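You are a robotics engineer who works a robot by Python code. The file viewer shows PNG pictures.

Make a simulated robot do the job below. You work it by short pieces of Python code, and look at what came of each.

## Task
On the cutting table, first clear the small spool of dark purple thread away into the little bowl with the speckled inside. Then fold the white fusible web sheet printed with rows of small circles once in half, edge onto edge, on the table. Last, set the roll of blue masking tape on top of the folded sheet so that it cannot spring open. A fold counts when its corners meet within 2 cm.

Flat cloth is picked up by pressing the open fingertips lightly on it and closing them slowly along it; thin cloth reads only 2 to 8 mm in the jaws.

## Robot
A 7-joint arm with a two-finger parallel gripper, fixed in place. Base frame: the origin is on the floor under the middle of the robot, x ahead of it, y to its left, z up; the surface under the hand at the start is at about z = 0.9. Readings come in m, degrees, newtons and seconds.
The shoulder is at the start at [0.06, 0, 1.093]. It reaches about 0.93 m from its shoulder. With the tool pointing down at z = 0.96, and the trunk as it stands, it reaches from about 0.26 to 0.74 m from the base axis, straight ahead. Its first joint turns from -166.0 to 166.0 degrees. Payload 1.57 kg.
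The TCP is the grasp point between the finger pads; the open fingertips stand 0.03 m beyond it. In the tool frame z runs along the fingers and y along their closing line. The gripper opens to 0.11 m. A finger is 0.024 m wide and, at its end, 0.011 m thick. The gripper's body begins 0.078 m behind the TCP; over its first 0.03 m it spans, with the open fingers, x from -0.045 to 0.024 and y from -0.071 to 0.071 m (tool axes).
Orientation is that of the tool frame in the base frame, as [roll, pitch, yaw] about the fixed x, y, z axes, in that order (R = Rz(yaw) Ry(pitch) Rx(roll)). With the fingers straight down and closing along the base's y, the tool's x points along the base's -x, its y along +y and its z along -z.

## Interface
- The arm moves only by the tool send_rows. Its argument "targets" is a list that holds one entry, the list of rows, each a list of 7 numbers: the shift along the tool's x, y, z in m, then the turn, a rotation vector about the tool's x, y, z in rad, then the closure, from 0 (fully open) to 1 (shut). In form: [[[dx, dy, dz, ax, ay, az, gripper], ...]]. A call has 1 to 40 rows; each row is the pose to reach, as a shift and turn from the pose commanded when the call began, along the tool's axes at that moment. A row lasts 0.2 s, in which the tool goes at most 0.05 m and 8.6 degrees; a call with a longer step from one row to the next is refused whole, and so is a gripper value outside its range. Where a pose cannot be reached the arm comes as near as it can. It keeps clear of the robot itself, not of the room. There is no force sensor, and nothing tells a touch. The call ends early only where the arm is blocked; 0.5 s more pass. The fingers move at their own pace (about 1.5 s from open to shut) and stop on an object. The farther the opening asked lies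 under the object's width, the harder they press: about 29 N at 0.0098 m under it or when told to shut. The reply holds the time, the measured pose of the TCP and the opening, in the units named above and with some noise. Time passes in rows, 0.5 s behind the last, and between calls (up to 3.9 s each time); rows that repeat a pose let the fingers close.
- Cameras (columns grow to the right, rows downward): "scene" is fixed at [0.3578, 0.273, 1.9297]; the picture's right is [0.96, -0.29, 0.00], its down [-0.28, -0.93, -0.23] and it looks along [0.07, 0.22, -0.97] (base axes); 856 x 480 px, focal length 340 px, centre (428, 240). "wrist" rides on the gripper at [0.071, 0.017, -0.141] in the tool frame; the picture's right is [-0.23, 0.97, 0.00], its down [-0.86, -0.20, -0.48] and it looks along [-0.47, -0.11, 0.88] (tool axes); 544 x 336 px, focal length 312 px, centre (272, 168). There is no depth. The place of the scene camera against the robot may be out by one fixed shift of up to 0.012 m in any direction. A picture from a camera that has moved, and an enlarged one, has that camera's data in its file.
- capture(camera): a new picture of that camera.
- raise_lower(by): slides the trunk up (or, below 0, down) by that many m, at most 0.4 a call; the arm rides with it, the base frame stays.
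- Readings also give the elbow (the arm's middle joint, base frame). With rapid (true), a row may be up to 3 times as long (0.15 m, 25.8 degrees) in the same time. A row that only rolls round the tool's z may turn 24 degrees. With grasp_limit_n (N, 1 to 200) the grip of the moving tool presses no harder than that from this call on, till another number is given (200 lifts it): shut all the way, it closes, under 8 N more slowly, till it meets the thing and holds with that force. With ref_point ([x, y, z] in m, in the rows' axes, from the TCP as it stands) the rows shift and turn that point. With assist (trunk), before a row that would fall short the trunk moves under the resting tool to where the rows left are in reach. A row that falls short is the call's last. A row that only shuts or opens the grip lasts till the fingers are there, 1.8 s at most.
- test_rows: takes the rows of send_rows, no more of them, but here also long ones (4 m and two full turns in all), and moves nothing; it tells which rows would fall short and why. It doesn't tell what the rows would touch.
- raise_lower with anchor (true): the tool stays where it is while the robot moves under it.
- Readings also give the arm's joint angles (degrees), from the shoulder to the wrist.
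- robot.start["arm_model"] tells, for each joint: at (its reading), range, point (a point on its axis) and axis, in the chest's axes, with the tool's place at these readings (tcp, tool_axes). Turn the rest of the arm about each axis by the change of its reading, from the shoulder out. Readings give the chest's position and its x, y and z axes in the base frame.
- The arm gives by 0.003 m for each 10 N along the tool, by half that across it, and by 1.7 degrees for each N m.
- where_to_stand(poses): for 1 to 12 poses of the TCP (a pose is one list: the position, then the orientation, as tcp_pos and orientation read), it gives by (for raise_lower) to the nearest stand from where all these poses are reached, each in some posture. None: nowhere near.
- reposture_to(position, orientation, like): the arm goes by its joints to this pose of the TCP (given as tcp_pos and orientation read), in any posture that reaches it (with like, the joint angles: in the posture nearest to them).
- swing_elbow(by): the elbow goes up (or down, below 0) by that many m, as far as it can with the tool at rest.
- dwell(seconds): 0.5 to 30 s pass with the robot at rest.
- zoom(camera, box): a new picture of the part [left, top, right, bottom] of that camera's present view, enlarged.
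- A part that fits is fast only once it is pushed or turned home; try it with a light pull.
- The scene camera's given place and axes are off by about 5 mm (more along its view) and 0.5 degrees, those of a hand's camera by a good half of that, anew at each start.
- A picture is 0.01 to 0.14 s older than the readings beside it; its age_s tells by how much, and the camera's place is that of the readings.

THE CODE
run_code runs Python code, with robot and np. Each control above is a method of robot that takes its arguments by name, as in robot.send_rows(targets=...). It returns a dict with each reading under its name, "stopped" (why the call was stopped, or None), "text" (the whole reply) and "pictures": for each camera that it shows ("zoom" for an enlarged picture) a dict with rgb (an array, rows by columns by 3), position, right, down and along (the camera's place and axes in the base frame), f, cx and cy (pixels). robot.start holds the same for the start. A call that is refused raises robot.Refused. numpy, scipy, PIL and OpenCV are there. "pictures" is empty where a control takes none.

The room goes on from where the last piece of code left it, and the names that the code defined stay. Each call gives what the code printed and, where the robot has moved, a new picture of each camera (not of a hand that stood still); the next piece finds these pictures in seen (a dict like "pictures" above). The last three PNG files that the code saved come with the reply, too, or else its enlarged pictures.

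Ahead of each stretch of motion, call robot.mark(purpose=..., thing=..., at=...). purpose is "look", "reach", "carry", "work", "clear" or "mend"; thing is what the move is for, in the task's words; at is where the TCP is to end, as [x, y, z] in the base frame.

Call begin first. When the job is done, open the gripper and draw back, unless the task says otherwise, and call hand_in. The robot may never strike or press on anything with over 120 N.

Request:
begin()

```text
The code runs in /workdir/runs/start0.
clock: 0.0
tcp_pos: [0.2066, 0.3629, 1.1875]
orientation: [-180.0, 0.0, 179.9]
finger_gap: 0.11
joint angles: [-67.8, -10.0, 14.2, 86.9, -1.0, 88.9, 68.9]
elbow: [0.0649, 0.0201, 1.3996]
trunk travel left (down, up): [-0.5, 0.09]
chest position: [-0.0004, -0.0001, 1.092]
chest axes: [[1.0, -0.0002, 0.0], [0.0002, 1.0, -0.0001], [0.0, 0.0001, 1.0]]
at 0 s; pictures: scene, wrist
```

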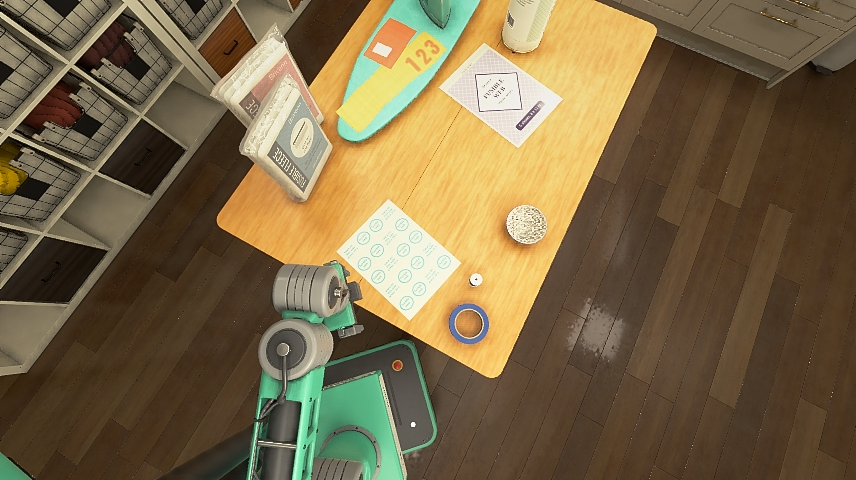

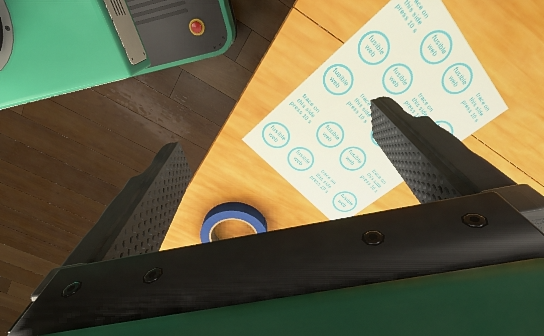

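```python
import json
from PIL import Image
s=robot.start
for k,v in s.items():
    if k not in('pictures',): print(k, v)
for k,p in s['pictures'].items():
    print(k,{a:(b if a!='rgb' else b.shape) for a,b in p.items()})
z=robot.zoom(camera='scene',box=[320,180,580,390])
p=z['pictures']['zoom']
print({a:(b if a!='rgb' else b.shape) for a,b in p.items()})
```

```text
stopped None
text clock: 0.0
tcp_pos: [0.2066, 0.3629, 1.1875]
orientation: [-180.0, 0.0, 179.9]
finger_gap: 0.11
joint angles: [-67.8, -10.0, 14.2, 86.9, -1.0, 88.9, 68.9]
elbow: [0.0649, 0.0201, 1.3996]
trunk travel left (down, up): [-0.5, 0.09]
chest position: [-0.0004, -0.0001, 1.092]
chest axes: [[1.0, -0.0002, 0.0], [0.0002, 1.0, -0.0001], [0.0, 0.0001, 1.0]]
clock 0.0
tcp_pos [0.2066, 0.3629, 1.1875]
orientation [-180.0, 0.0, 179.9]
finger_gap 0.11
joint angles [-67.8, -10.0, 14.2, 86.9, -1.0, 88.9, 68.9]
elbow [0.0649, 0.0201, 1.3996]
trunk travel left (down, up) [-0.5, 0.09]
chest position [-0.0004, -0.0001, 1.092]
chest axes [[1.0, -0.0002, 0.0], [0.0002, 1.0, -0.0001], [0.0, 0.0001, 1.0]]
arm_model {'at': [-67.83, -10.02, 14.17, 86.93, -1.03, 88.92, 68.88], 'range': [[-164.0, 164.0], [-84.0, 118.0], [-26.0, 95.0], [2.0, 147.0], [-84.0, 84.0], [-115.0, 115.0], [-172.0, 172.0]], 'point': [[0.06, -0.0001, -0.164], [0.06, -0.0001, 0.0001], [0.0498, -0.0253, 0.1541], [0.068, 0.0194, 0.3074], [0.1788, 0.2913, 0.339], [0.2066, 0.3633, 0.3375], [0.2066, 0.3633, 0.2675]], 'axis': [[0.0, 0.0001, -1.0], [-0.9261, 0.3773, 0.0001], [-0.9261, 0.3773, 0.0001], [-0.9261, 0.3773, 0.0001], [-0.0071, -0.0174, -0.9998], [-0.9327, 0.3606, 0.0004], [-0.0003, 0.0003, -1.0]], 'slides': [False, False, False, False, False, False, False], 'tcp': [0.2066, 0.3634, 0.0945], 'tool_axes': [[-1.0, 0.0003, 0.0003], [0.0003, 1.0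, 0.0003], [-0.0003, 0.0003, -1.0]]}
scene {'position': array([0.3578, 0.273 , 1.9297]), 'right': array([ 0.9576, -0.2883,  0.    ]), 'down': array([-0.2805, -0.9318, -0.2301]), 'along': array([ 0.0663,  0.2204, -0.9732]), 'f': 339.8, 'cx': 428.0, 'cy': 240.0, 'age_s': 0.079, 'rgb': (480, 856, 3)}
wrist {'position': array([0.1369, 0.3799, 1.3292]), 'right': array([ 2.285e-01,  9.735e-01, -8.000e-04]), 'down': array([ 0.8552, -0.2003,  0.478 ]), 'along': array([ 0.4652, -0.11  , -0.8784]), 'f': 311.8, 'cx': 272.0, 'cy': 168.0, 'age_s': 0.028, 'rgb': (336, 544, 3)}
{'position': array([0.3578, 0.273 , 1.9297]), 'right': array([ 0.9576, -0.2883,  0.    ]), 'down': array([-0.2805, -0.9318, -0.2301]), 'along': array([ 0.0663,  0.2204, -0.9732]), 'f': 776.7, 'cx': 377.7, 'cy': 137.1, 'age_s': 0.079, 'rgb': (480, 856, 3)}
at 0 s; pictures: 002_zoom.png
```

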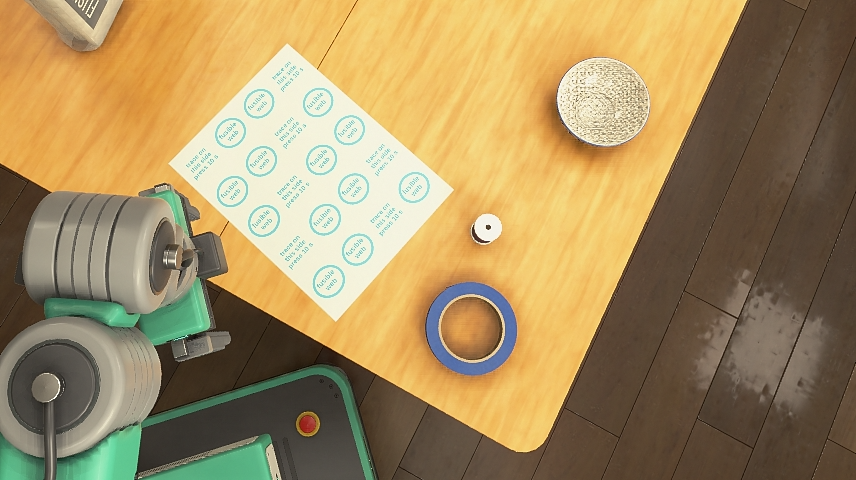

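```python
import cv2
def ray(p,u,v):
    d=p['along']+p['right']*(u-p['cx'])/p['f']+p['down']*(v-p['cy'])/p['f']
    return np.array(p['position']),d/np.linalg.norm(d)
def onz(p,u,v,z):
    o,d=ray(p,u,v); return o+d*(z-o[2])/d[2]
def proj(p,X):
    r=np.array(X)-p['position']; z=r@p['along']
    return np.array([p['cx']+p['f']*(r@p['right'])/z,p['cy']+p['f']*(r@p['down'])/z])
def tri(rays):
    A=np.zeros((3,3));b=np.zeros(3)
    for o,d in rays:
        M=np.eye(3)-np.outer(d,d);A+=M;b+=M@o
    X=np.linalg.solve(A,b)
    return X,[np.linalg.norm(np.cross(X-o,d)) for o,d in rays]
def save(p,n,sc=1):
    im=Image.fromarray(p['rgb'])
    if sc!=1: im=im.resize((int(im.width*sc),int(im.height*sc)),Image.LANCZOS)
    im.save(n)
Z1=robot.zoom(camera='scene',box=[420,265,562,350])['pictures']['zoom']
Z2=robot.zoom(camera='scene',box=[450,190,592,270])['pictures']['zoom']
Z3=robot.zoom(camera='scene',box=[320,190,480,330])['pictures']['zoom']
for Z in(Z1,Z2,Z3):print(Z['f'],Z['cx'],Z['cy'])
```

```text
1919.0 72.2 -141.2
2038.9 -130.0 300.0
1165.1 524.0 171.4
at 0 s; pictures: 003_zoom.png, 004_zoom.png, 005_zoom.png
```

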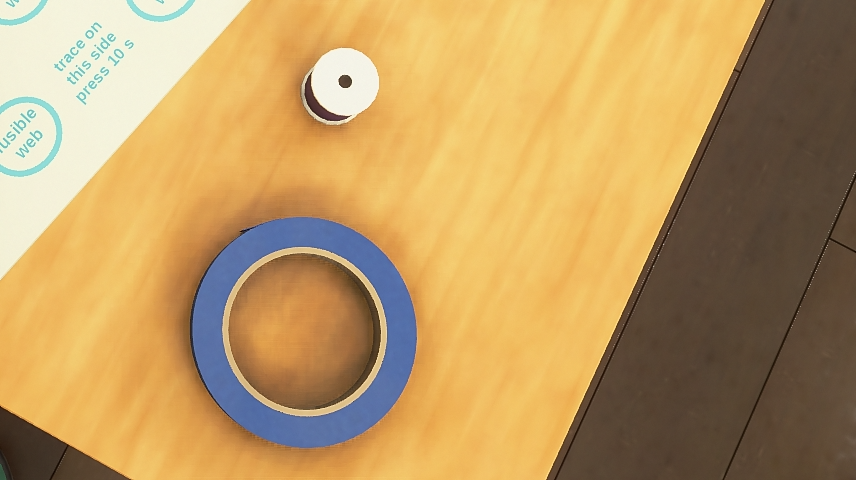

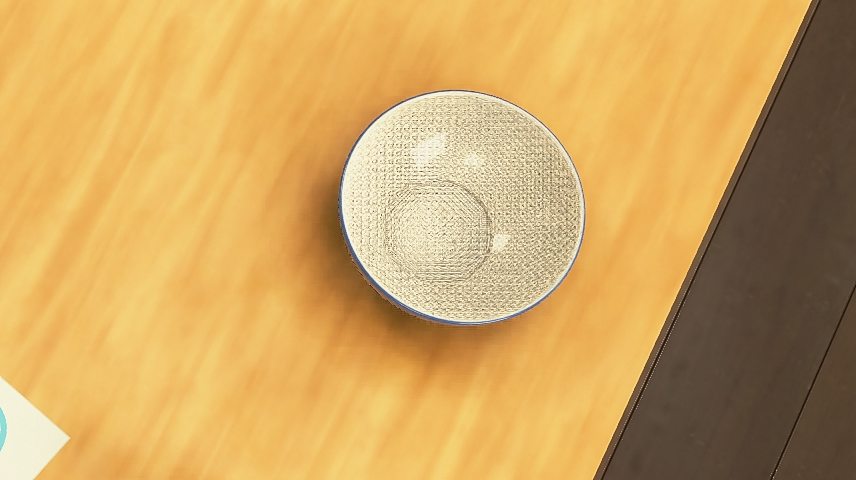

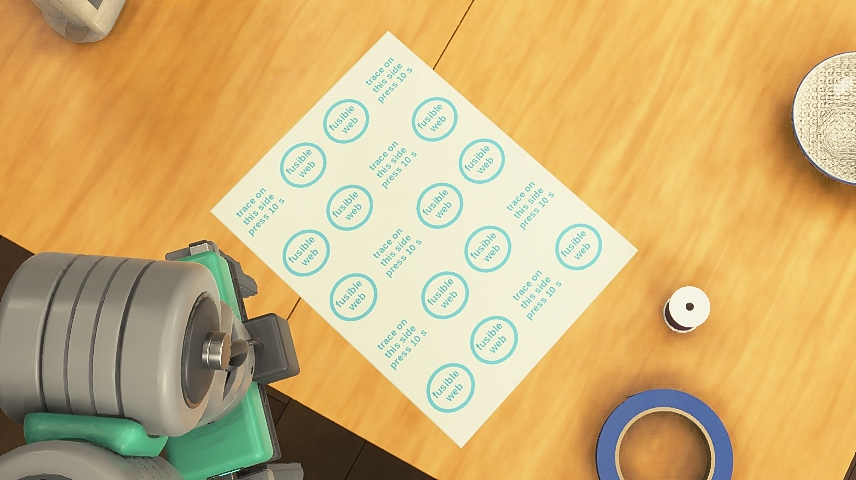

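```python
W0=s['pictures']['wrist'];S0=s['pictures']['scene']
save(W0,'w0.png',2.5)
cz={'A':(389,31),'B':(638,250),'C':(462,447),'D':(210,210)}
for k,v in cz.items(): 
    X=onz(Z3,*v,0.9);print(k,X,proj(W0,X))
print(tri([ray(Z3,*cz['A']),ray(W0,508,108)]))
print(tri([ray(Z3,*cz['C']),ray(W0,242,140)]))
for n,p,u,v in[('spool',Z1,345,81),('tape',Z1,305,332),('bowl',Z2,463,207)]:
    print(n,[onz(p,u,v,z).round(4) for z in(0.9,0.92,0.95)])
```

```text
A [0.3459775  0.67170511 0.9       ] [506.24464765 108.20085231]
B [0.50472064 0.40768998 0.9       ] [335.75087543 227.39896766]
C [0.30668797 0.28835881 0.9       ] [238.56610152 140.1564635 ]
D [0.14670938 0.55354408 0.9       ] [419.63466494 -31.18004638]
(array([0.34557102, 0.67177027, 0.90195401]), [np.float64(0.0008766344687338539), np.float64(0.0008766344687338749)])
(array([0.30762809, 0.29061984, 0.89727286]), [np.float64(0.0024670273950670846), np.float64(0.002467027395067088)])
spool [array([0.5328, 0.3467, 0.9   ]), array([0.5294, 0.3452, 0.92  ]), array([0.5243, 0.3431, 0.95  ])]
tape [array([0.4711, 0.2287, 0.9   ]), array([0.4689, 0.2295, 0.92  ]), array([0.4656, 0.2308, 0.95  ])]
bowl [array([0.7403, 0.4645, 0.9   ]), array([0.7329, 0.4608, 0.92  ]), array([0.7217, 0.4552, 0.95  ])]
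at 0 s; pictures: w0.png
```

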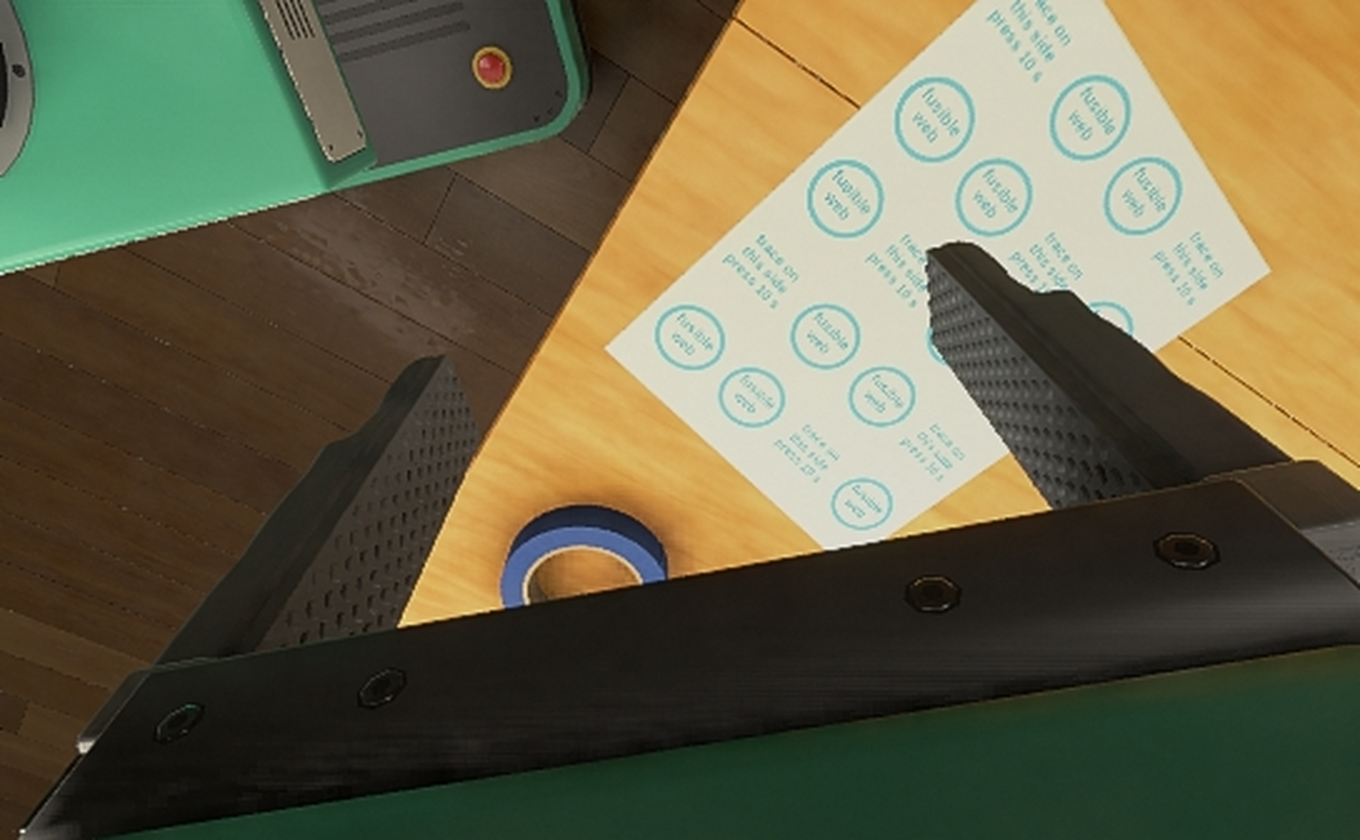

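```python
def crop(p,box,n,sc):
    im=Image.fromarray(p['rgb']).crop(box); im=im.resize((int(im.width*sc),int(im.height*sc)),Image.BICUBIC); im.save(n)
def circ(c,r,n=60):
    t=np.linspace(0,2*np.pi,n); return np.c_[c[0]+r*np.cos(t),c[1]+r*np.sin(t),np.full(n,c[2])]
def over(p,curves,box,n,sc):
    im=Image.fromarray(p['rgb']).crop(box); im=np.array(im.resize((int(im.width*sc),int(im.height*sc)),Image.BICUBIC))
    for c in curves:
        q=np.array([(proj(p,X)-box[:2])*sc for X in c]).round().astype(np.int32)
        cv2.polylines(im,[q],False,(255,0,0),1,cv2.LINE_AA)
    Image.fromarray(im).save(n)
t=onz(Z1,345.5,81.5,0.945)
over(Z1,[circ(t,0.0175),circ([t[0],t[1],0.9],0.0175)],(280,30,400,150),'a.png',6)
print(t)
t=onz(Z1,305,332,0.924);print(t)
over(Z1,[circ(t,0.059),circ([t[0],t[1],0.9],0.059),circ([t[0],t[1],0.9],0.038),circ(t,0.038)],(170,200,440,470),'b.png',3)
t=onz(Z2,463,207,0.95);print(t)
over(Z2,[circ(t,0.058),circ([t[0],t[1],0.906],0.027)],(320,70,600,350),'c.png',3)
```

```text
[0.52534066 0.34312285 0.945     ]
[0.46843536 0.2296995  0.924     ]
[0.7217189  0.45521294 0.95      ]
at 0 s; pictures: a.png, b.png, c.png
```

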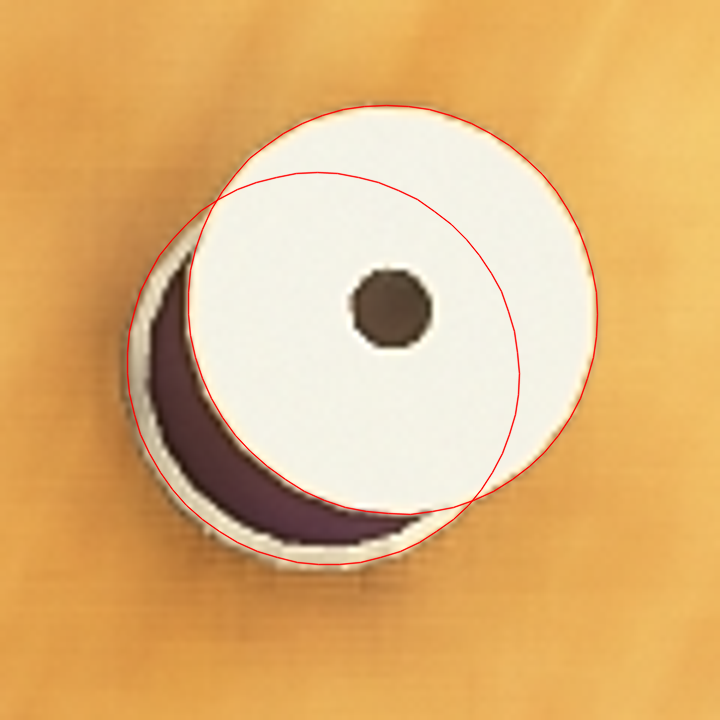

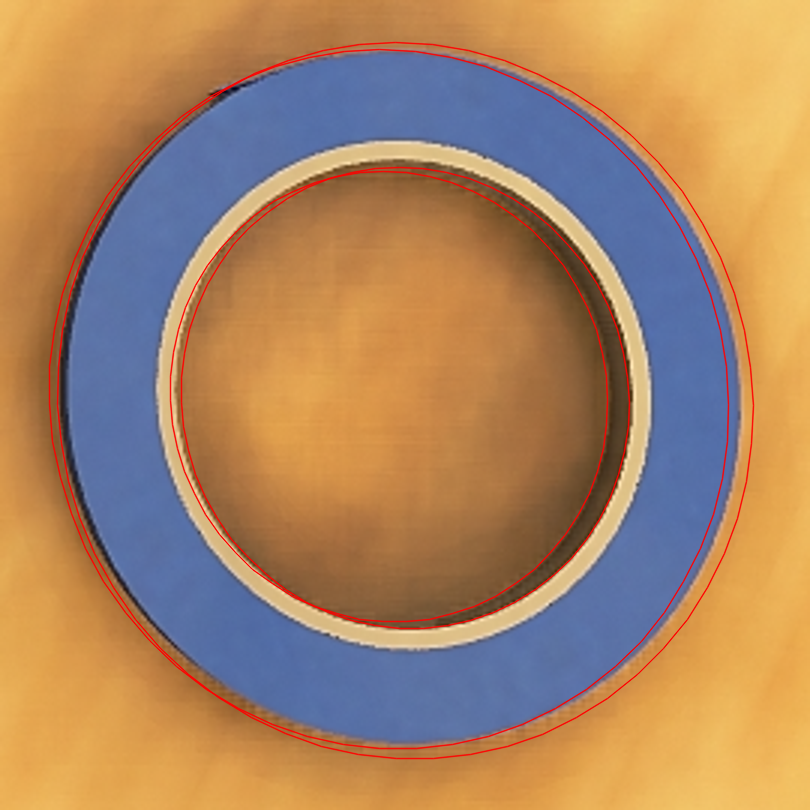

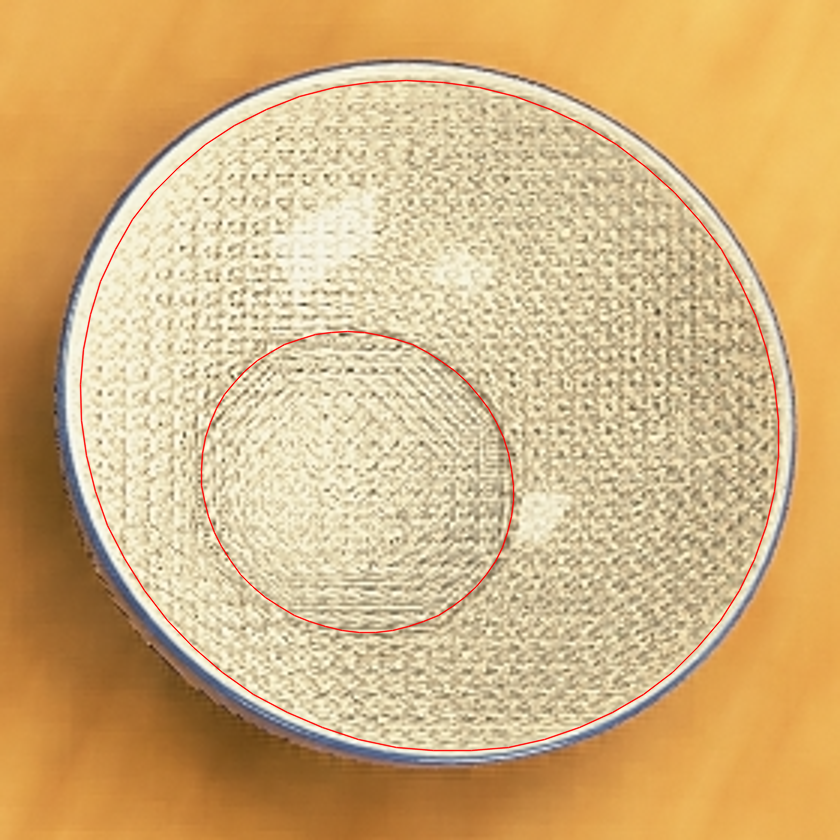

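```python
from scipy.spatial.transform import Rotation as Rot, Slerp
from scipy.interpolate import PchipInterpolator
def RofO(o): return Rot.from_euler('xyz',o,degrees=True).as_matrix()
def OofR(R): return Rot.from_matrix(R).as_euler('xyz',degrees=True)
Rdown=np.diag([-1.,1,-1])
def Rz(a): return Rot.from_euler('z',a,degrees=True).as_matrix()
def Ry(a): return Rot.from_euler('y',a,degrees=True).as_matrix()
def Rx(a): return Rot.from_euler('x',a,degrees=True).as_matrix()
def Rt(az,tilt=0,side=0):
    # az: heading of the tool's -x; tilt: fingers lean toward that heading; side: fingers lean toward tool +y
    return Rz(az)@Ry(-tilt)@Rx(side)@Rdown
cur={'p':np.array([0.2066,0.3631,1.187]),'R':Rdown.copy(),'g':0.0}
def torows(poses,base=None):
    b=base or cur
    return [list(map(float,np.r_[b['R'].T@(np.array(p)-b['p']),Rot.from_matrix(b['R'].T@R).as_rotvec(),np.clip(g,0,1)])) for p,R,g in poses]
def G(w): return 1-w/0.11
def path(wps,v=0.035,w=7.0,base=None,ease=True,nmin=2):
    b=base or cur
    P=[b['p']]+[np.array(x[0],float) for x in wps]; Rs=[b['R']]+[x[1] for x in wps]; gs=[b['g']]+[x[2] for x in wps]
    d=[0]
    for i in range(1,len(P)):
        d.append(d[-1]+max(np.linalg.norm(P[i]-P[i-1])/v,np.degrees(Rot.from_matrix(Rs[i-1].T@Rs[i]).magnitude())/w,1e-3))
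    d=np.array(d)
    fp=PchipInterpolator(d,np.array(P)); sl=Slerp(d,Rot.from_matrix(np.array(Rs)))
    n=max(nmin,int(np.ceil(d[-1]*(1.15 if ease else 1))))
    while True:
        t=np.arange(1,n+1)/n
        if ease: t=0.5*t+0.5*(3*t**2-2*t**3)
        t=np.clip(t*d[-1],0,d[-1])
        out=[(fp(x),sl(x).as_matrix(),float(np.interp(x,d,gs))) for x in t]
        pp=[(b['p'],b['R'])]+[(o[0],o[1]) for o in out]
        if all(np.linalg.norm(pp[i+1][0]-pp[i][0])<0.049 and np.degrees(Rot.from_matrix(pp[i][1].T@pp[i+1][1]).magnitude())<8.4 for i in range(n)): return out
        n+=1
def go(poses,**kw):
    r=robot.send_rows(targets=[torows(poses)],**kw)
    cur['p'],cur['R'],cur['g']=np.array(poses[-1][0]),poses[-1][1],poses[-1][2]
    print(r['text']); print('err',(np.array(r['tcp_pos'])-cur['p']).round(4),np.degrees(Rot.from_matrix(RofO(r['orientation'])@cur['R'].T).as_rotvec()).round(2))
    return r
def test(poses):
    r=robot.test_rows(targets=[torows(poses)]); print(r['text']); return r
print(Rt(0,30)[:,2],Rt(0,0,30)[:,2])
spool=np.array([0.5253,0.3431,0.9]); bowl=np.array([0.7217,0.4552,0.9])
for tilt in (25,30,35,40,45):
    R=Rt(35,tilt)
    print('tilt',tilt)
    test([(spool+[0,0,0.1],R,0.4),(spool+[0,0,0.04],R,0.4),(spool+[0,0,0.12],R,0.4),(bowl+[0,0,0.12],R,0.4),(bowl+[0,0,0.05],R,0.4)])
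```

```text
[ 0.5        0.        -0.8660254] [ 0.         0.5       -0.8660254]
tilt 25
would fall short: row 4, 5 (row 4: the arm is stretched; short by 0.031 m and 0.0 degrees; no clear posture reaches the last pose from here; it does with the tool turned by [17.0, -25.0, 0.0] degrees about the base axes; with assist the robot looks for a place from which the rows are in reach)
tilt 30
would fall short: row 4 (row 4: the arm is stretched; short by 0.01 m and 0.0 degrees; another posture of the arm reaches the last pose; with assist the robot looks for a place from which the rows are in reach)
tilt 35
every row is in reach
tilt 40
every row is in reach
tilt 45
every row is in reach
at 0 s; pictures: scene, wrist
```

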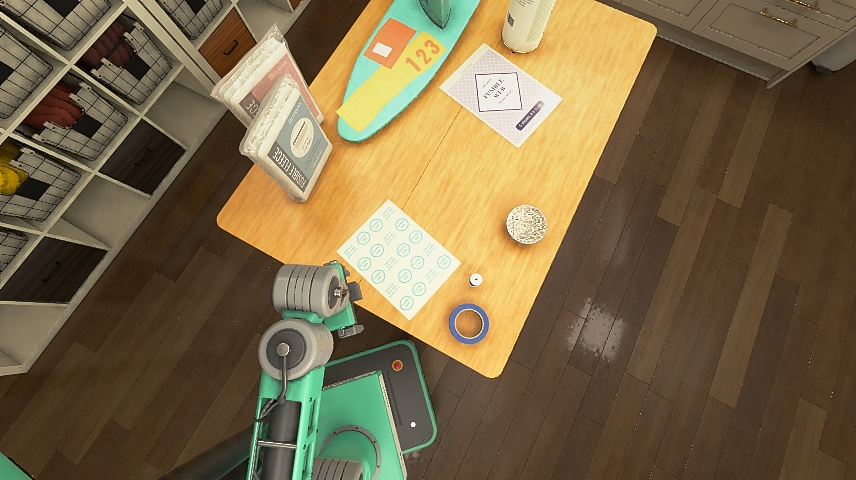

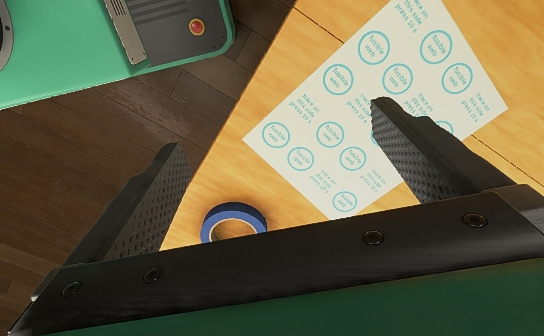

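```python
Rs_=Rt(35,35); zt=Rs_[:,2]
gp=spool+[0,0,0.036]-0.015*zt
pre=gp-0.075*zt
robot.mark(purpose='reach',thing='small spool of dark purple thread',at=list(map(float,gp)))
ps=path([(pre,Rs_,G(0.07))],v=0.04)
print(len(ps))
r=go(ps)
```

```text
10
clock: 2.5
tcp_pos: [0.4821, 0.3147, 1.0087]
orientation: [179.9, 34.9, -145.2]
finger_gap: 0.0699
joint angles: [-37.4, -7.6, 24.5, 107.5, 1.5, 20.8, 1.6]
elbow: [0.1047, 0.0375, 1.3845]
joints allow a turn about the tool's z of: [170.0, -170.0]
trunk travel left (down, up): [-0.5, 0.09]
chest position: [-0.0004, 0.0, 1.092]
chest axes: [[1.0, 0.0, 0.0], [0.0, 1.0, -0.0002], [0.0, 0.0002, 1.0]]
err [-0.0009  0.0012 -0.001 ] [ 0.01  0.13 -0.14]
at 3 s; pictures: scene, wrist
```

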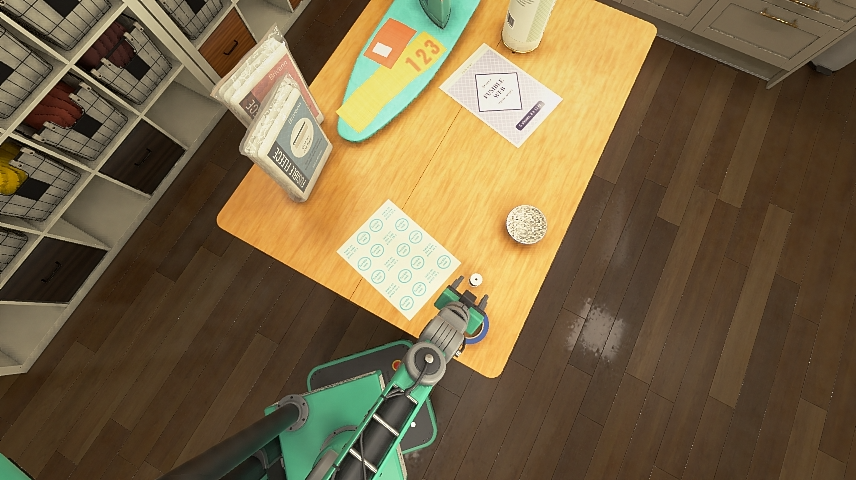

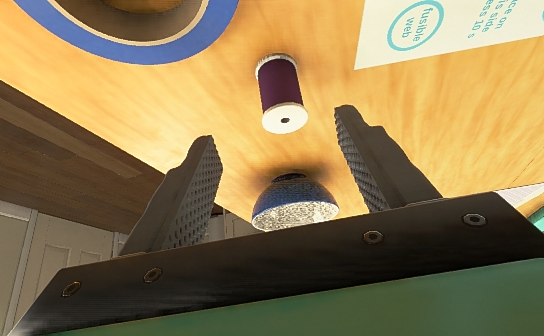

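```python
W1=seen['wrist']
print(tri([ray(Z1,345.5,81.5),ray(W1,285,120)]))
print(tri([ray(Z3,*cz['B']),ray(W1,354,70)]))
over(W1,[circ(spool,0.0175),circ(spool+[0,0,.045],0.0175),circ(bowl+[0,0,.05],0.061),circ(bowl,0.03),circ([0.4684,0.2297,0.924],0.057),circ([0.4684,0.2297,0.924],0.038)],(0,0,544,336),'a.png',2.5)
zz=robot.zoom(camera='scene',box=[420,255,520,345])['pictures']['zoom']
save(zz,'b.png')
Rm=RofO(r['orientation']);pm=np.array(r['tcp_pos'])
for sg in(1,-1): print(proj(zz,pm+Rm@[0,sg*0.04,0.03]),proj(W1,pm+Rm@[0.012,sg*0.035,0.03]))
```

```text
(array([0.52238628, 0.34599051, 0.9496025 ]), [np.float64(0.003860790655374549), np.float64(0.0038607906553746016)])
(array([0.50151286, 0.40972901, 0.90212327]), [np.float64(0.0037139595879576936), np.float64(0.0037139595879576723)])
[369.21939112 124.04973836] [329.99722774 105.55190917]
[492.75288062 220.26342518] [212.79318467 131.56259563]
at 3 s; pictures: a.png, b.png
```

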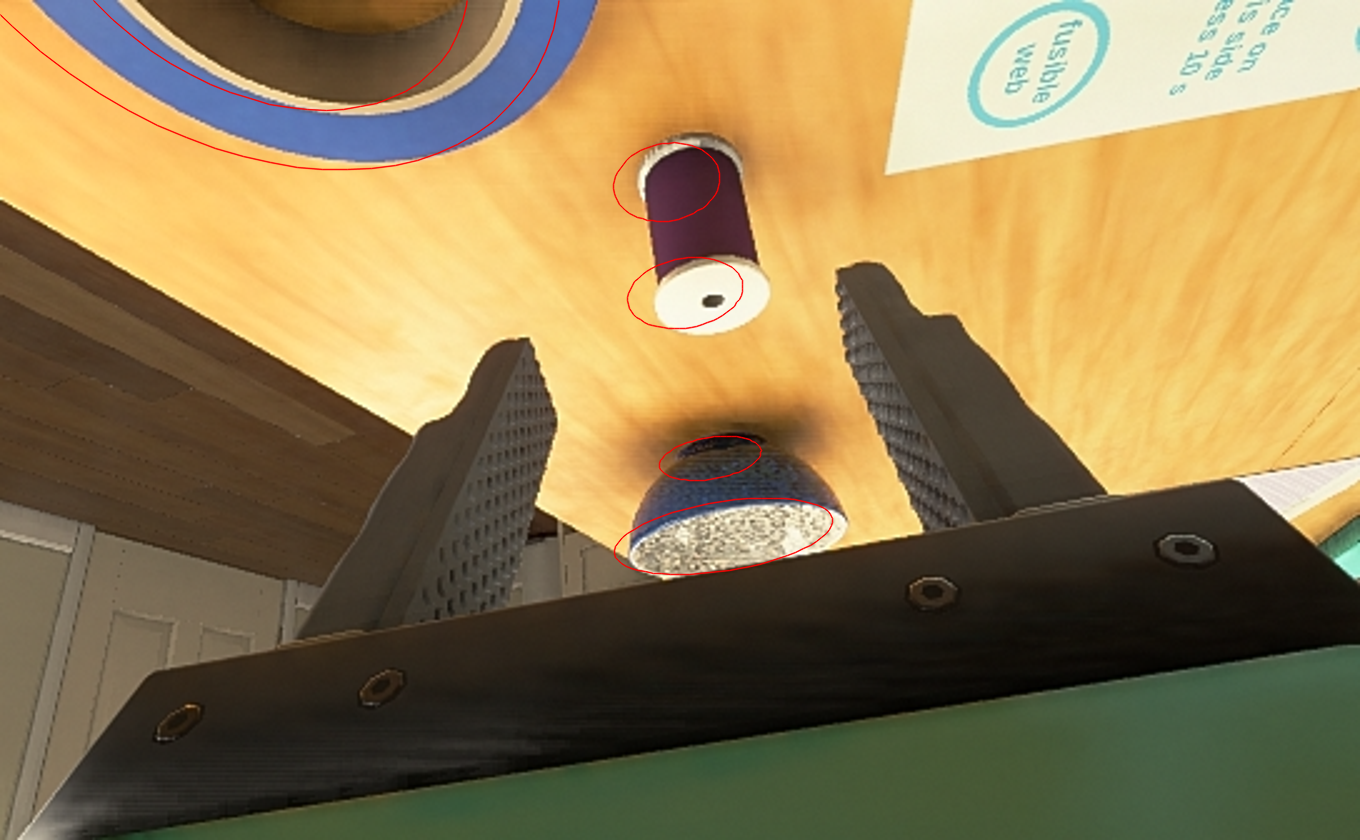

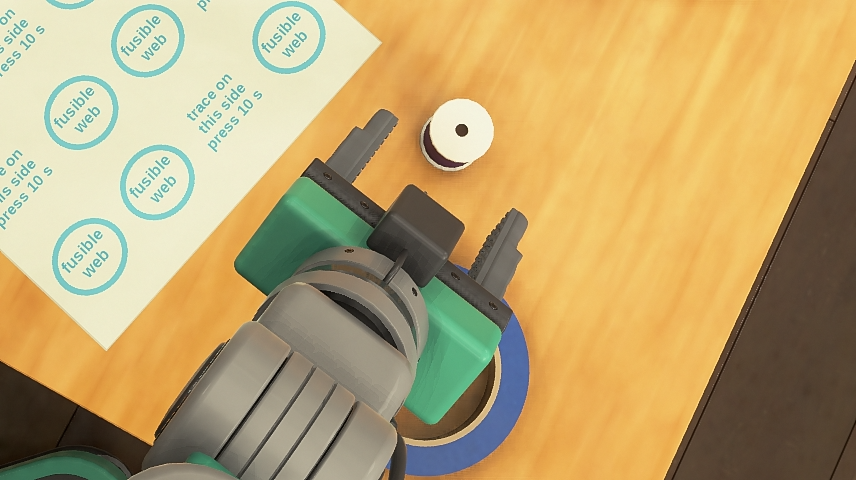

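```python
for z in (0.895,0.9,0.905):
    print(z,'B',onz(W1,354.4,69.8,z).round(4),onz(Z3,*cz['B'],z).round(4))
    print(z,'circle',onz(W1,415.6,25.5,z).round(4),onz(W0,345,201.5,z).round(4),onz(Z3,578,246.5,z).round(4))
    print(z,'spool base',onz(W1,276.5,68.5,z).round(4))
print(tri([ray(W1,415.6,25.5),ray(W0,345,201.5)]))
for z in (0.945,0.95,0.955): print(onz(W1,285.2,120,z).round(4),onz(Z1,345.5,81.5,z).round(4))
```

```text
0.895 B [0.5037 0.4186 0.895 ] [0.5054 0.4083 0.895 ]
0.895 circle [0.4508 0.4367 0.895 ] [0.4574 0.4305 0.895 ] [0.4548 0.4269 0.895 ]
0.895 spool base [0.5221 0.3514 0.895 ]
0.9 B [0.4999 0.4141 0.9   ] [0.5047 0.4077 0.9   ]
0.9 circle [0.4484 0.4317 0.9   ] [0.4537 0.4299 0.9   ] [0.4543 0.4262 0.9   ]
0.9 spool base [0.5178 0.3486 0.9   ]
0.905 B [0.496  0.4095 0.905 ] [0.504 0.407 0.905]
0.905 circle [0.4459 0.4267 0.905 ] [0.45   0.4293 0.905 ] [0.4538 0.4254 0.905 ]
0.905 spool base [0.5135 0.3459 0.905 ]
(array([0.44822031, 0.42887336, 0.90436266]), [np.float64(0.0018578576222699258), np.float64(0.0018578576222697712)])
[0.5255 0.3527 0.945 ] [0.5253 0.3431 0.945 ]
[0.5196 0.3489 0.95  ] [0.5245 0.3428 0.95  ]
[0.5136 0.3451 0.955 ] [0.5236 0.3424 0.955 ]
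at 3 s; pictures: none, as the robot has not moved
```

```python
spool=np.array([0.5188,0.3485,0.9]); bowl=np.array([0.7152,0.4610,0.9])
gp=spool+[0,0,0.038]-0.014*zt
robot.mark(purpose='reach',thing='small spool of dark purple thread',at=list(map(float,gp)))
ps=path([(gp-0.04*zt,Rs_,G(0.07)),(gp,Rs_,G(0.065))],v=0.025)
ps+=[(gp,Rs_,1.0)]
r=go(ps,grasp_limit_n=12)
```

```text
clock: 5.6
tcp_pos: [0.5121, 0.3457, 0.9503]
orientation: [-180.0, 34.8, -145.2]
finger_gap: 0.0329
joint angles: [-38.4, 4.4, 27.3, 99.1, 2.1, 14.5, 2.4]
elbow: [0.1597, 0.0799, 1.3655]
joints allow a turn about the tool's z of: [170.0, -170.0]
trunk travel left (down, up): [-0.5, 0.09]
chest position: [-0.0004, 0.0, 1.092]
chest axes: [[1.0, 0.0, 0.0], [0.0, 1.0, -0.0001], [0.0, 0.0001, 1.0]]
err [-0.0001  0.0018  0.0008] [-0.11  0.16 -0.2 ]
at 6 s; pictures: scene, wrist
```

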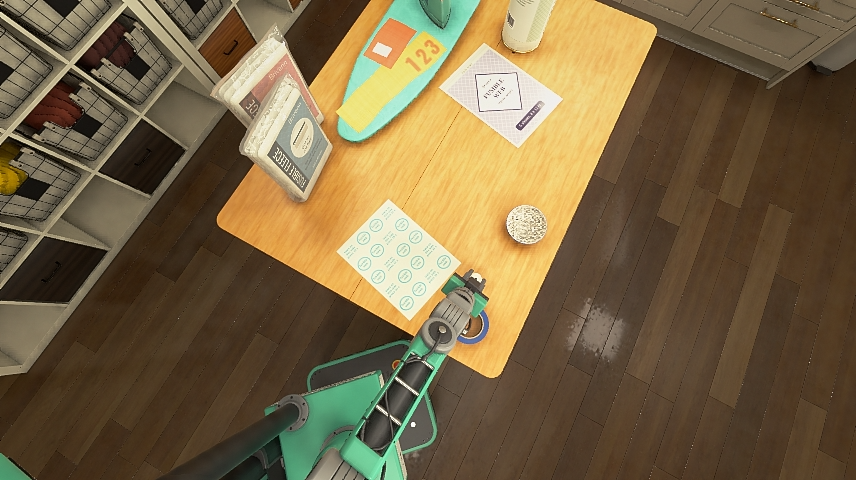

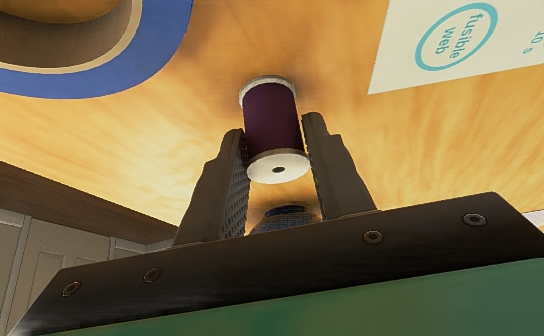

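```python
W2=seen['wrist']
off=gp-spool
robot.mark(purpose='carry',thing='small spool of dark purple thread',at=list(map(float,bowl+off+[0,0,0.008])))
dv=bowl-spool
ps=path([(gp+[0,0,0.035]+0.04*dv,Rs_,1),(gp+[0,0,0.082]+0.4*dv,Rs_,1),(gp+[0,0,0.082]+0.85*dv,Rs_,1),(gp+[0,0,0.06]+dv,Rs_,1)],v=0.035)
r=go(ps)
zz=robot.zoom(camera='scene',box=[470,185,590,265])['pictures']['zoom']
```

```text
clock: 8.1
tcp_pos: [0.7085, 0.4568, 1.009]
orientation: [-179.8, 34.9, -145.0]
finger_gap: 0.0093
joint angles: [-35.3, 55.0, 5.1, 38.6, 0.5, 46.4, -0.1]
elbow: [0.2909, 0.1628, 1.2291]
joints allow a turn about the tool's z of: [170.0, -170.0]
trunk travel left (down, up): [-0.5, 0.09]
chest position: [-0.0002, 0.0002, 1.092]
chest axes: [[1.0, 0.0, -0.0003], [0.0, 1.0, -0.0004], [0.0003, 0.0004, 1.0]]
err [-0.0001  0.0004 -0.0005] [-0.19 -0.01 -0.11]
at 8 s; pictures: scene, wrist, 018_zoom.png
```

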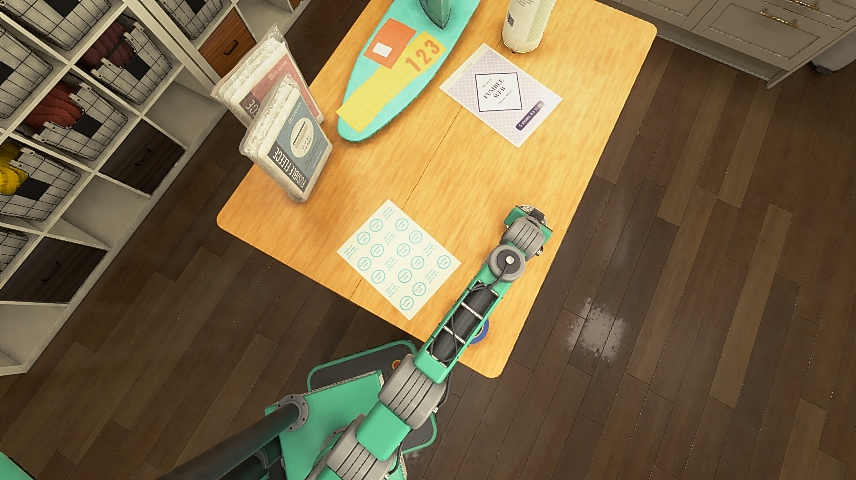

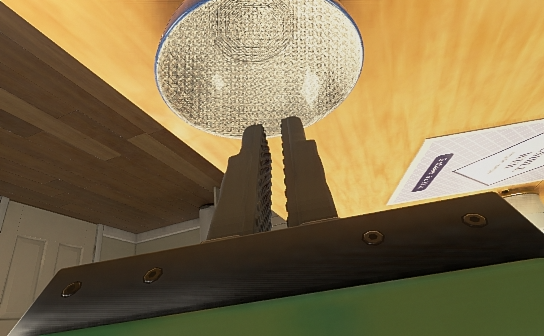

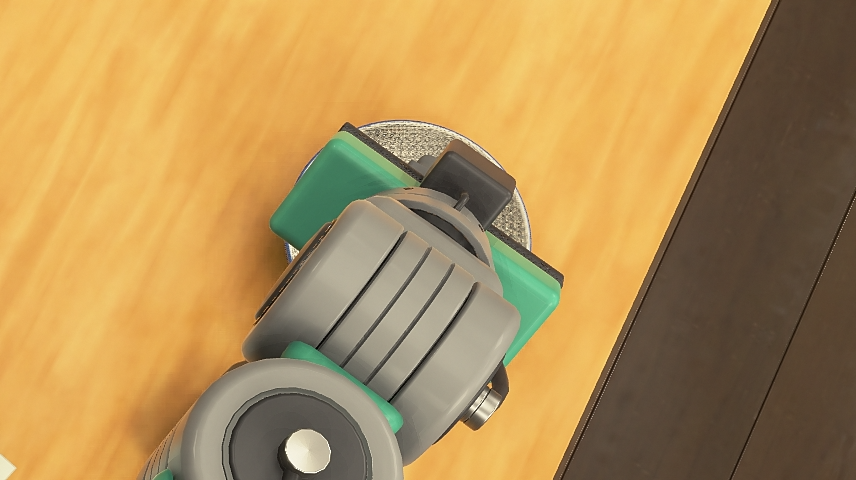

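```python
zz=robot.zoom(camera='scene',box=[400,220,580,380])['pictures']['zoom']
c=robot.capture(camera='wrist'); print(c['text'])
save(W2,'a.png',2.5); save(zz,'b.png')
```

```text
taken
at 8 s; pictures: a.png, b.png
```

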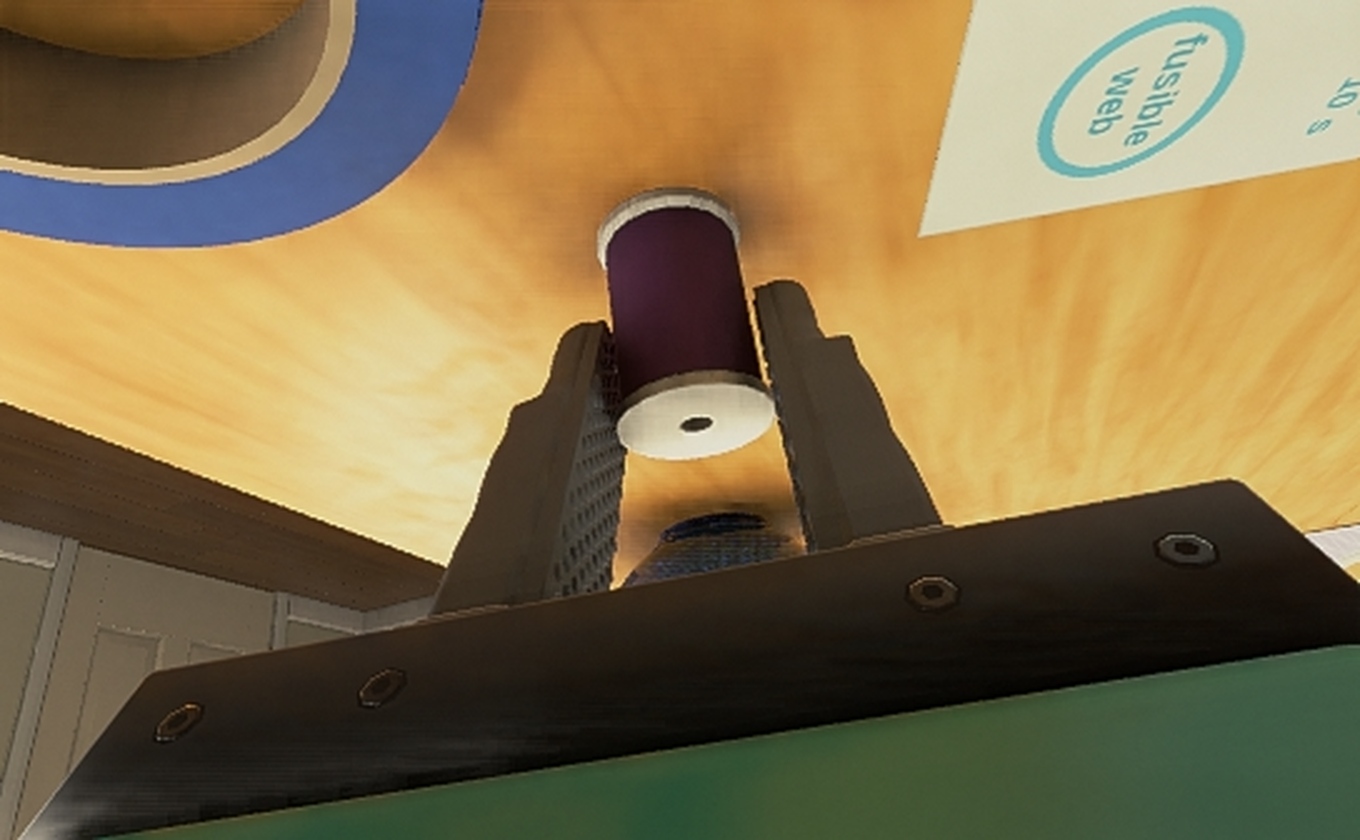

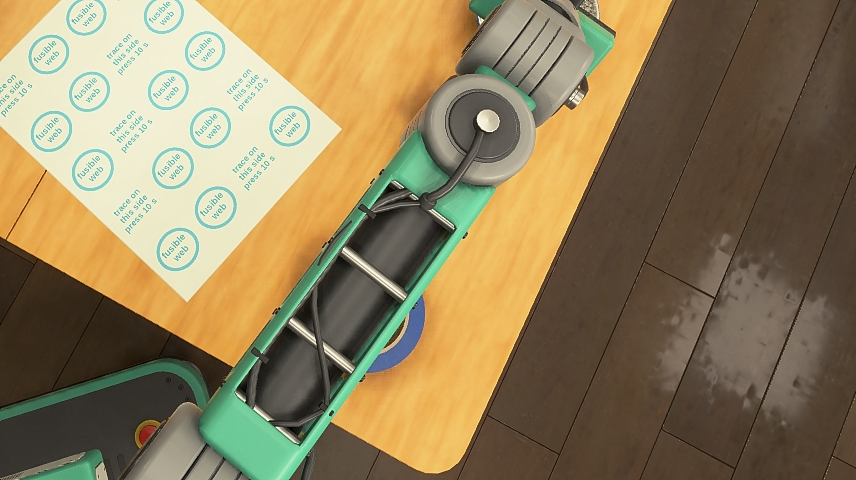

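```python
X,e=tri([ray(W1,285.2,120),ray(W2,278.5,169.5)]);print(X,e)
R2=RofO([-180.0, 34.8, -145.2]);p2=np.array([0.5121, 0.3457, 0.9503])
print(R2.T@(X-p2))
for z in (0.945,0.95,0.955): 
    X=onz(W2,278.5,169.5,z);print(X,R2.T@(X-p2))
print(tri([ray(W1,354.4,69.8),ray(W2,367.5,95)]))
print(tri([ray(W1,415.6,25.5),ray(W2,455.5,37)]),tri([ray(W0,345,201.5),ray(W2,455.5,37)]))
over(W2,[circ(spool,0.0175),circ(spool+[0,0,.05],0.0175)]+[np.array([p2+R2@[x,sg*0.0165,z] for x,z in[(0.012,-0.04),(0.012,0.03),(-0.012,0.03),(-0.012,-0.04)]]) for sg in(1,-1)],(150,40,400,250),'a.png',4)
W3=c['pictures']['wrist']
over(W3,[circ(bowl+[0,0,.052],0.061),circ(bowl+[0,0,0.007],0.027)],(0,0,544,336),'b.png',2.5)
```

```text
[0.5181363  0.34912172 0.95116873] [np.float64(0.000972762510432628), np.float64(0.0009727625104325424)]
[-0.00616955 -0.00063526  0.00323   ]
[0.52898648 0.35623634 0.945     ] [-0.01329929 -0.00098544  0.01569762]
[0.52028545 0.35138315 0.95      ] [-8.01147784e-03 -4.83723680e-06  5.93346379e-03]
[0.51158443 0.34652996 0.955     ] [-0.00272366  0.00097576 -0.00383069]
(array([0.49827074, 0.41173475, 0.90243683]), [np.float64(0.0002954276619543027), np.float64(0.0002954276619544173)])
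(array([0.44850572, 0.43222146, 0.89944389]), [np.float64(0.00012503146230665948), np.float64(0.00012503146230662246)]) (array([0.4485857 , 0.42897794, 0.90355767]), [np.float64(0.0020333052286049345), np.float64(0.0020333052286049154)])
at 8 s; pictures: a.png, b.png
```

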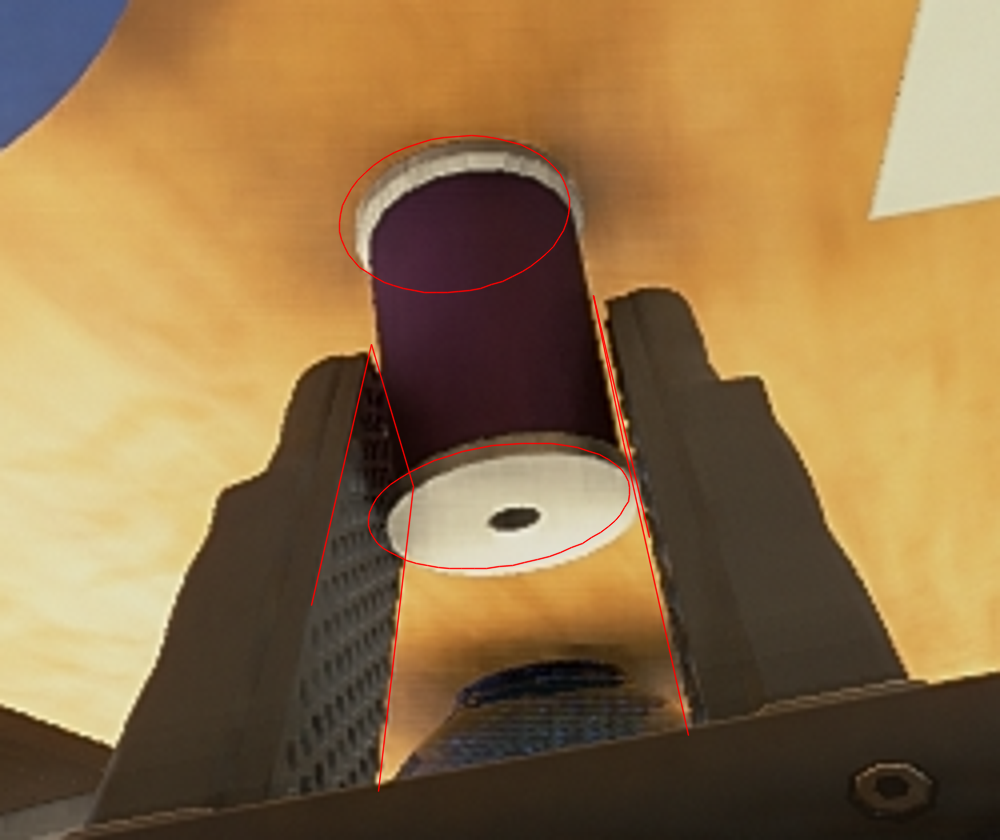

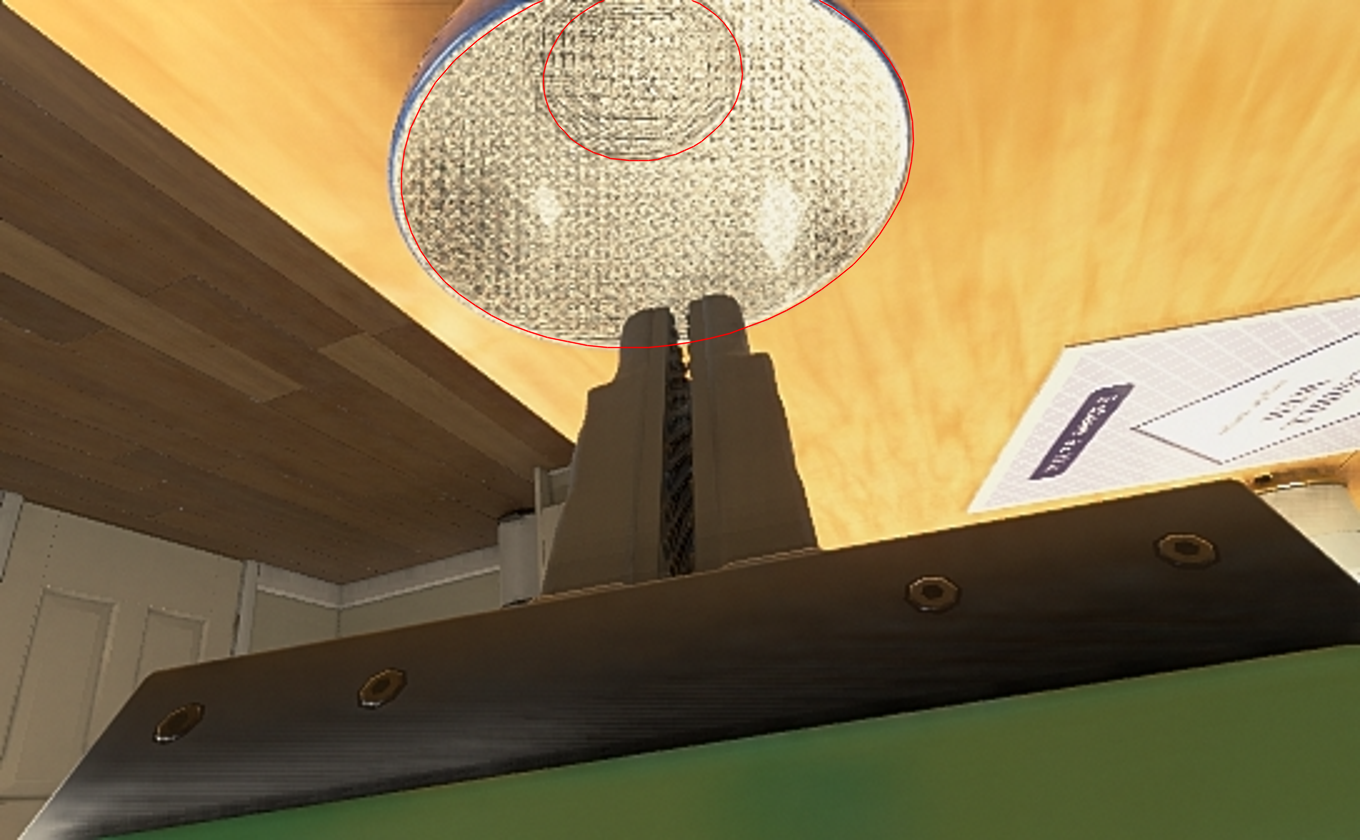

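```python
pre=spool+[0,0,0.038]-0.10*zt
robot.mark(purpose='mend',thing='small spool of dark purple thread',at=list(map(float,pre)))
ps=path([((cur['p']+pre)/2+[0,0,0.02],Rs_,G(0.05)),(pre,Rs_,G(0.07))],v=0.04)
r=go(ps,grasp_limit_n=200)
zz=robot.zoom(camera='scene',box=[420,200,600,340])['pictures']['zoom']
```

```text
clock: 10.8
tcp_pos: [0.4705, 0.3157, 1.0198]
orientation: [179.7, 34.9, -145.1]
finger_gap: 0.0701
joint angles: [-39.0, -10.7, 26.0, 107.4, 2.4, 22.5, 2.5]
elbow: [0.0965, 0.0288, 1.3933]
joints allow a turn about the tool's z of: [170.0, -170.0]
trunk travel left (down, up): [-0.5, 0.09]
chest position: [-0.0004, -0.0001, 1.092]
chest axes: [[1.0, 0.0, 0.0], [0.0, 1.0, -0.0001], [0.0, 0.0001, 1.0]]
err [-0.0013  0.0001 -0.0001] [0.14 0.22 0.07]
at 11 s; pictures: scene, wrist, 023_zoom.png
```

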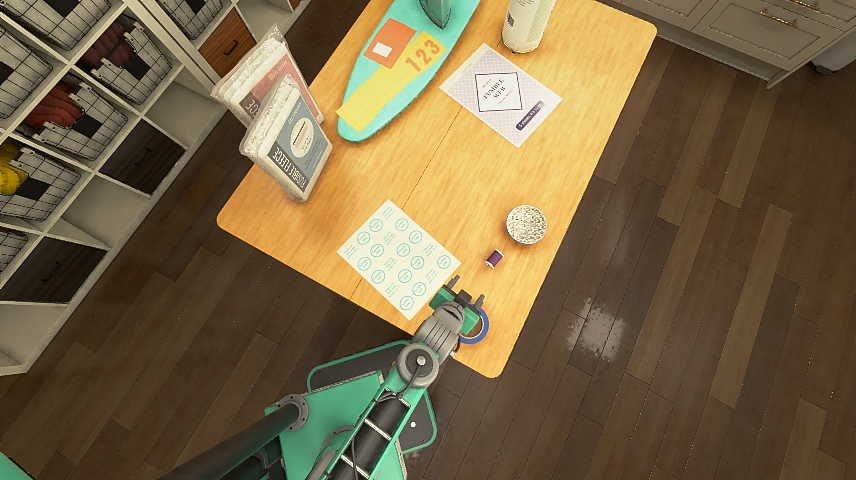

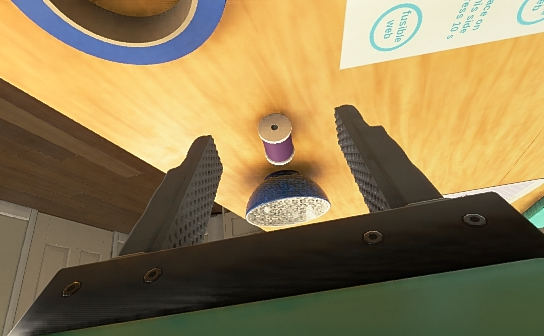

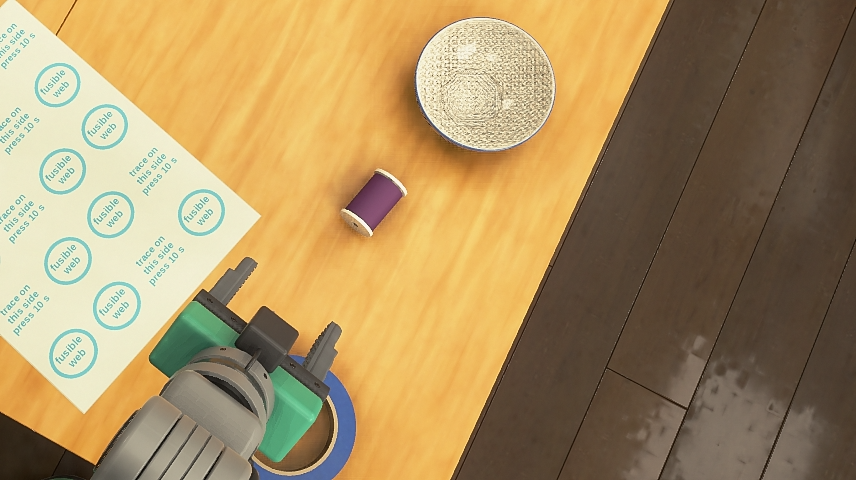

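```python
W4=seen['wrist']
sh=np.array([-0.0065,0.0055,0])
Z=robot.zoom(camera='scene',box=[470,240,520,280])['pictures']['zoom']
save(Z,'a.png')
crop(W4,(230,90,330,190),'b.png',7)
print(onz(W4,274.5,127.5,0.917),onz(zz,374,203,0.917)+sh,onz(zz,356,224,0.917)+sh,onz(zz,392,182,0.917)+sh)
```

```text
[0.57692386 0.38250399 0.917     ] [0.59475589 0.39299511 0.917     ] [0.57343858 0.37989637 0.917     ] [0.61625324 0.40620449 0.917     ]
at 11 s; pictures: a.png, b.png
```

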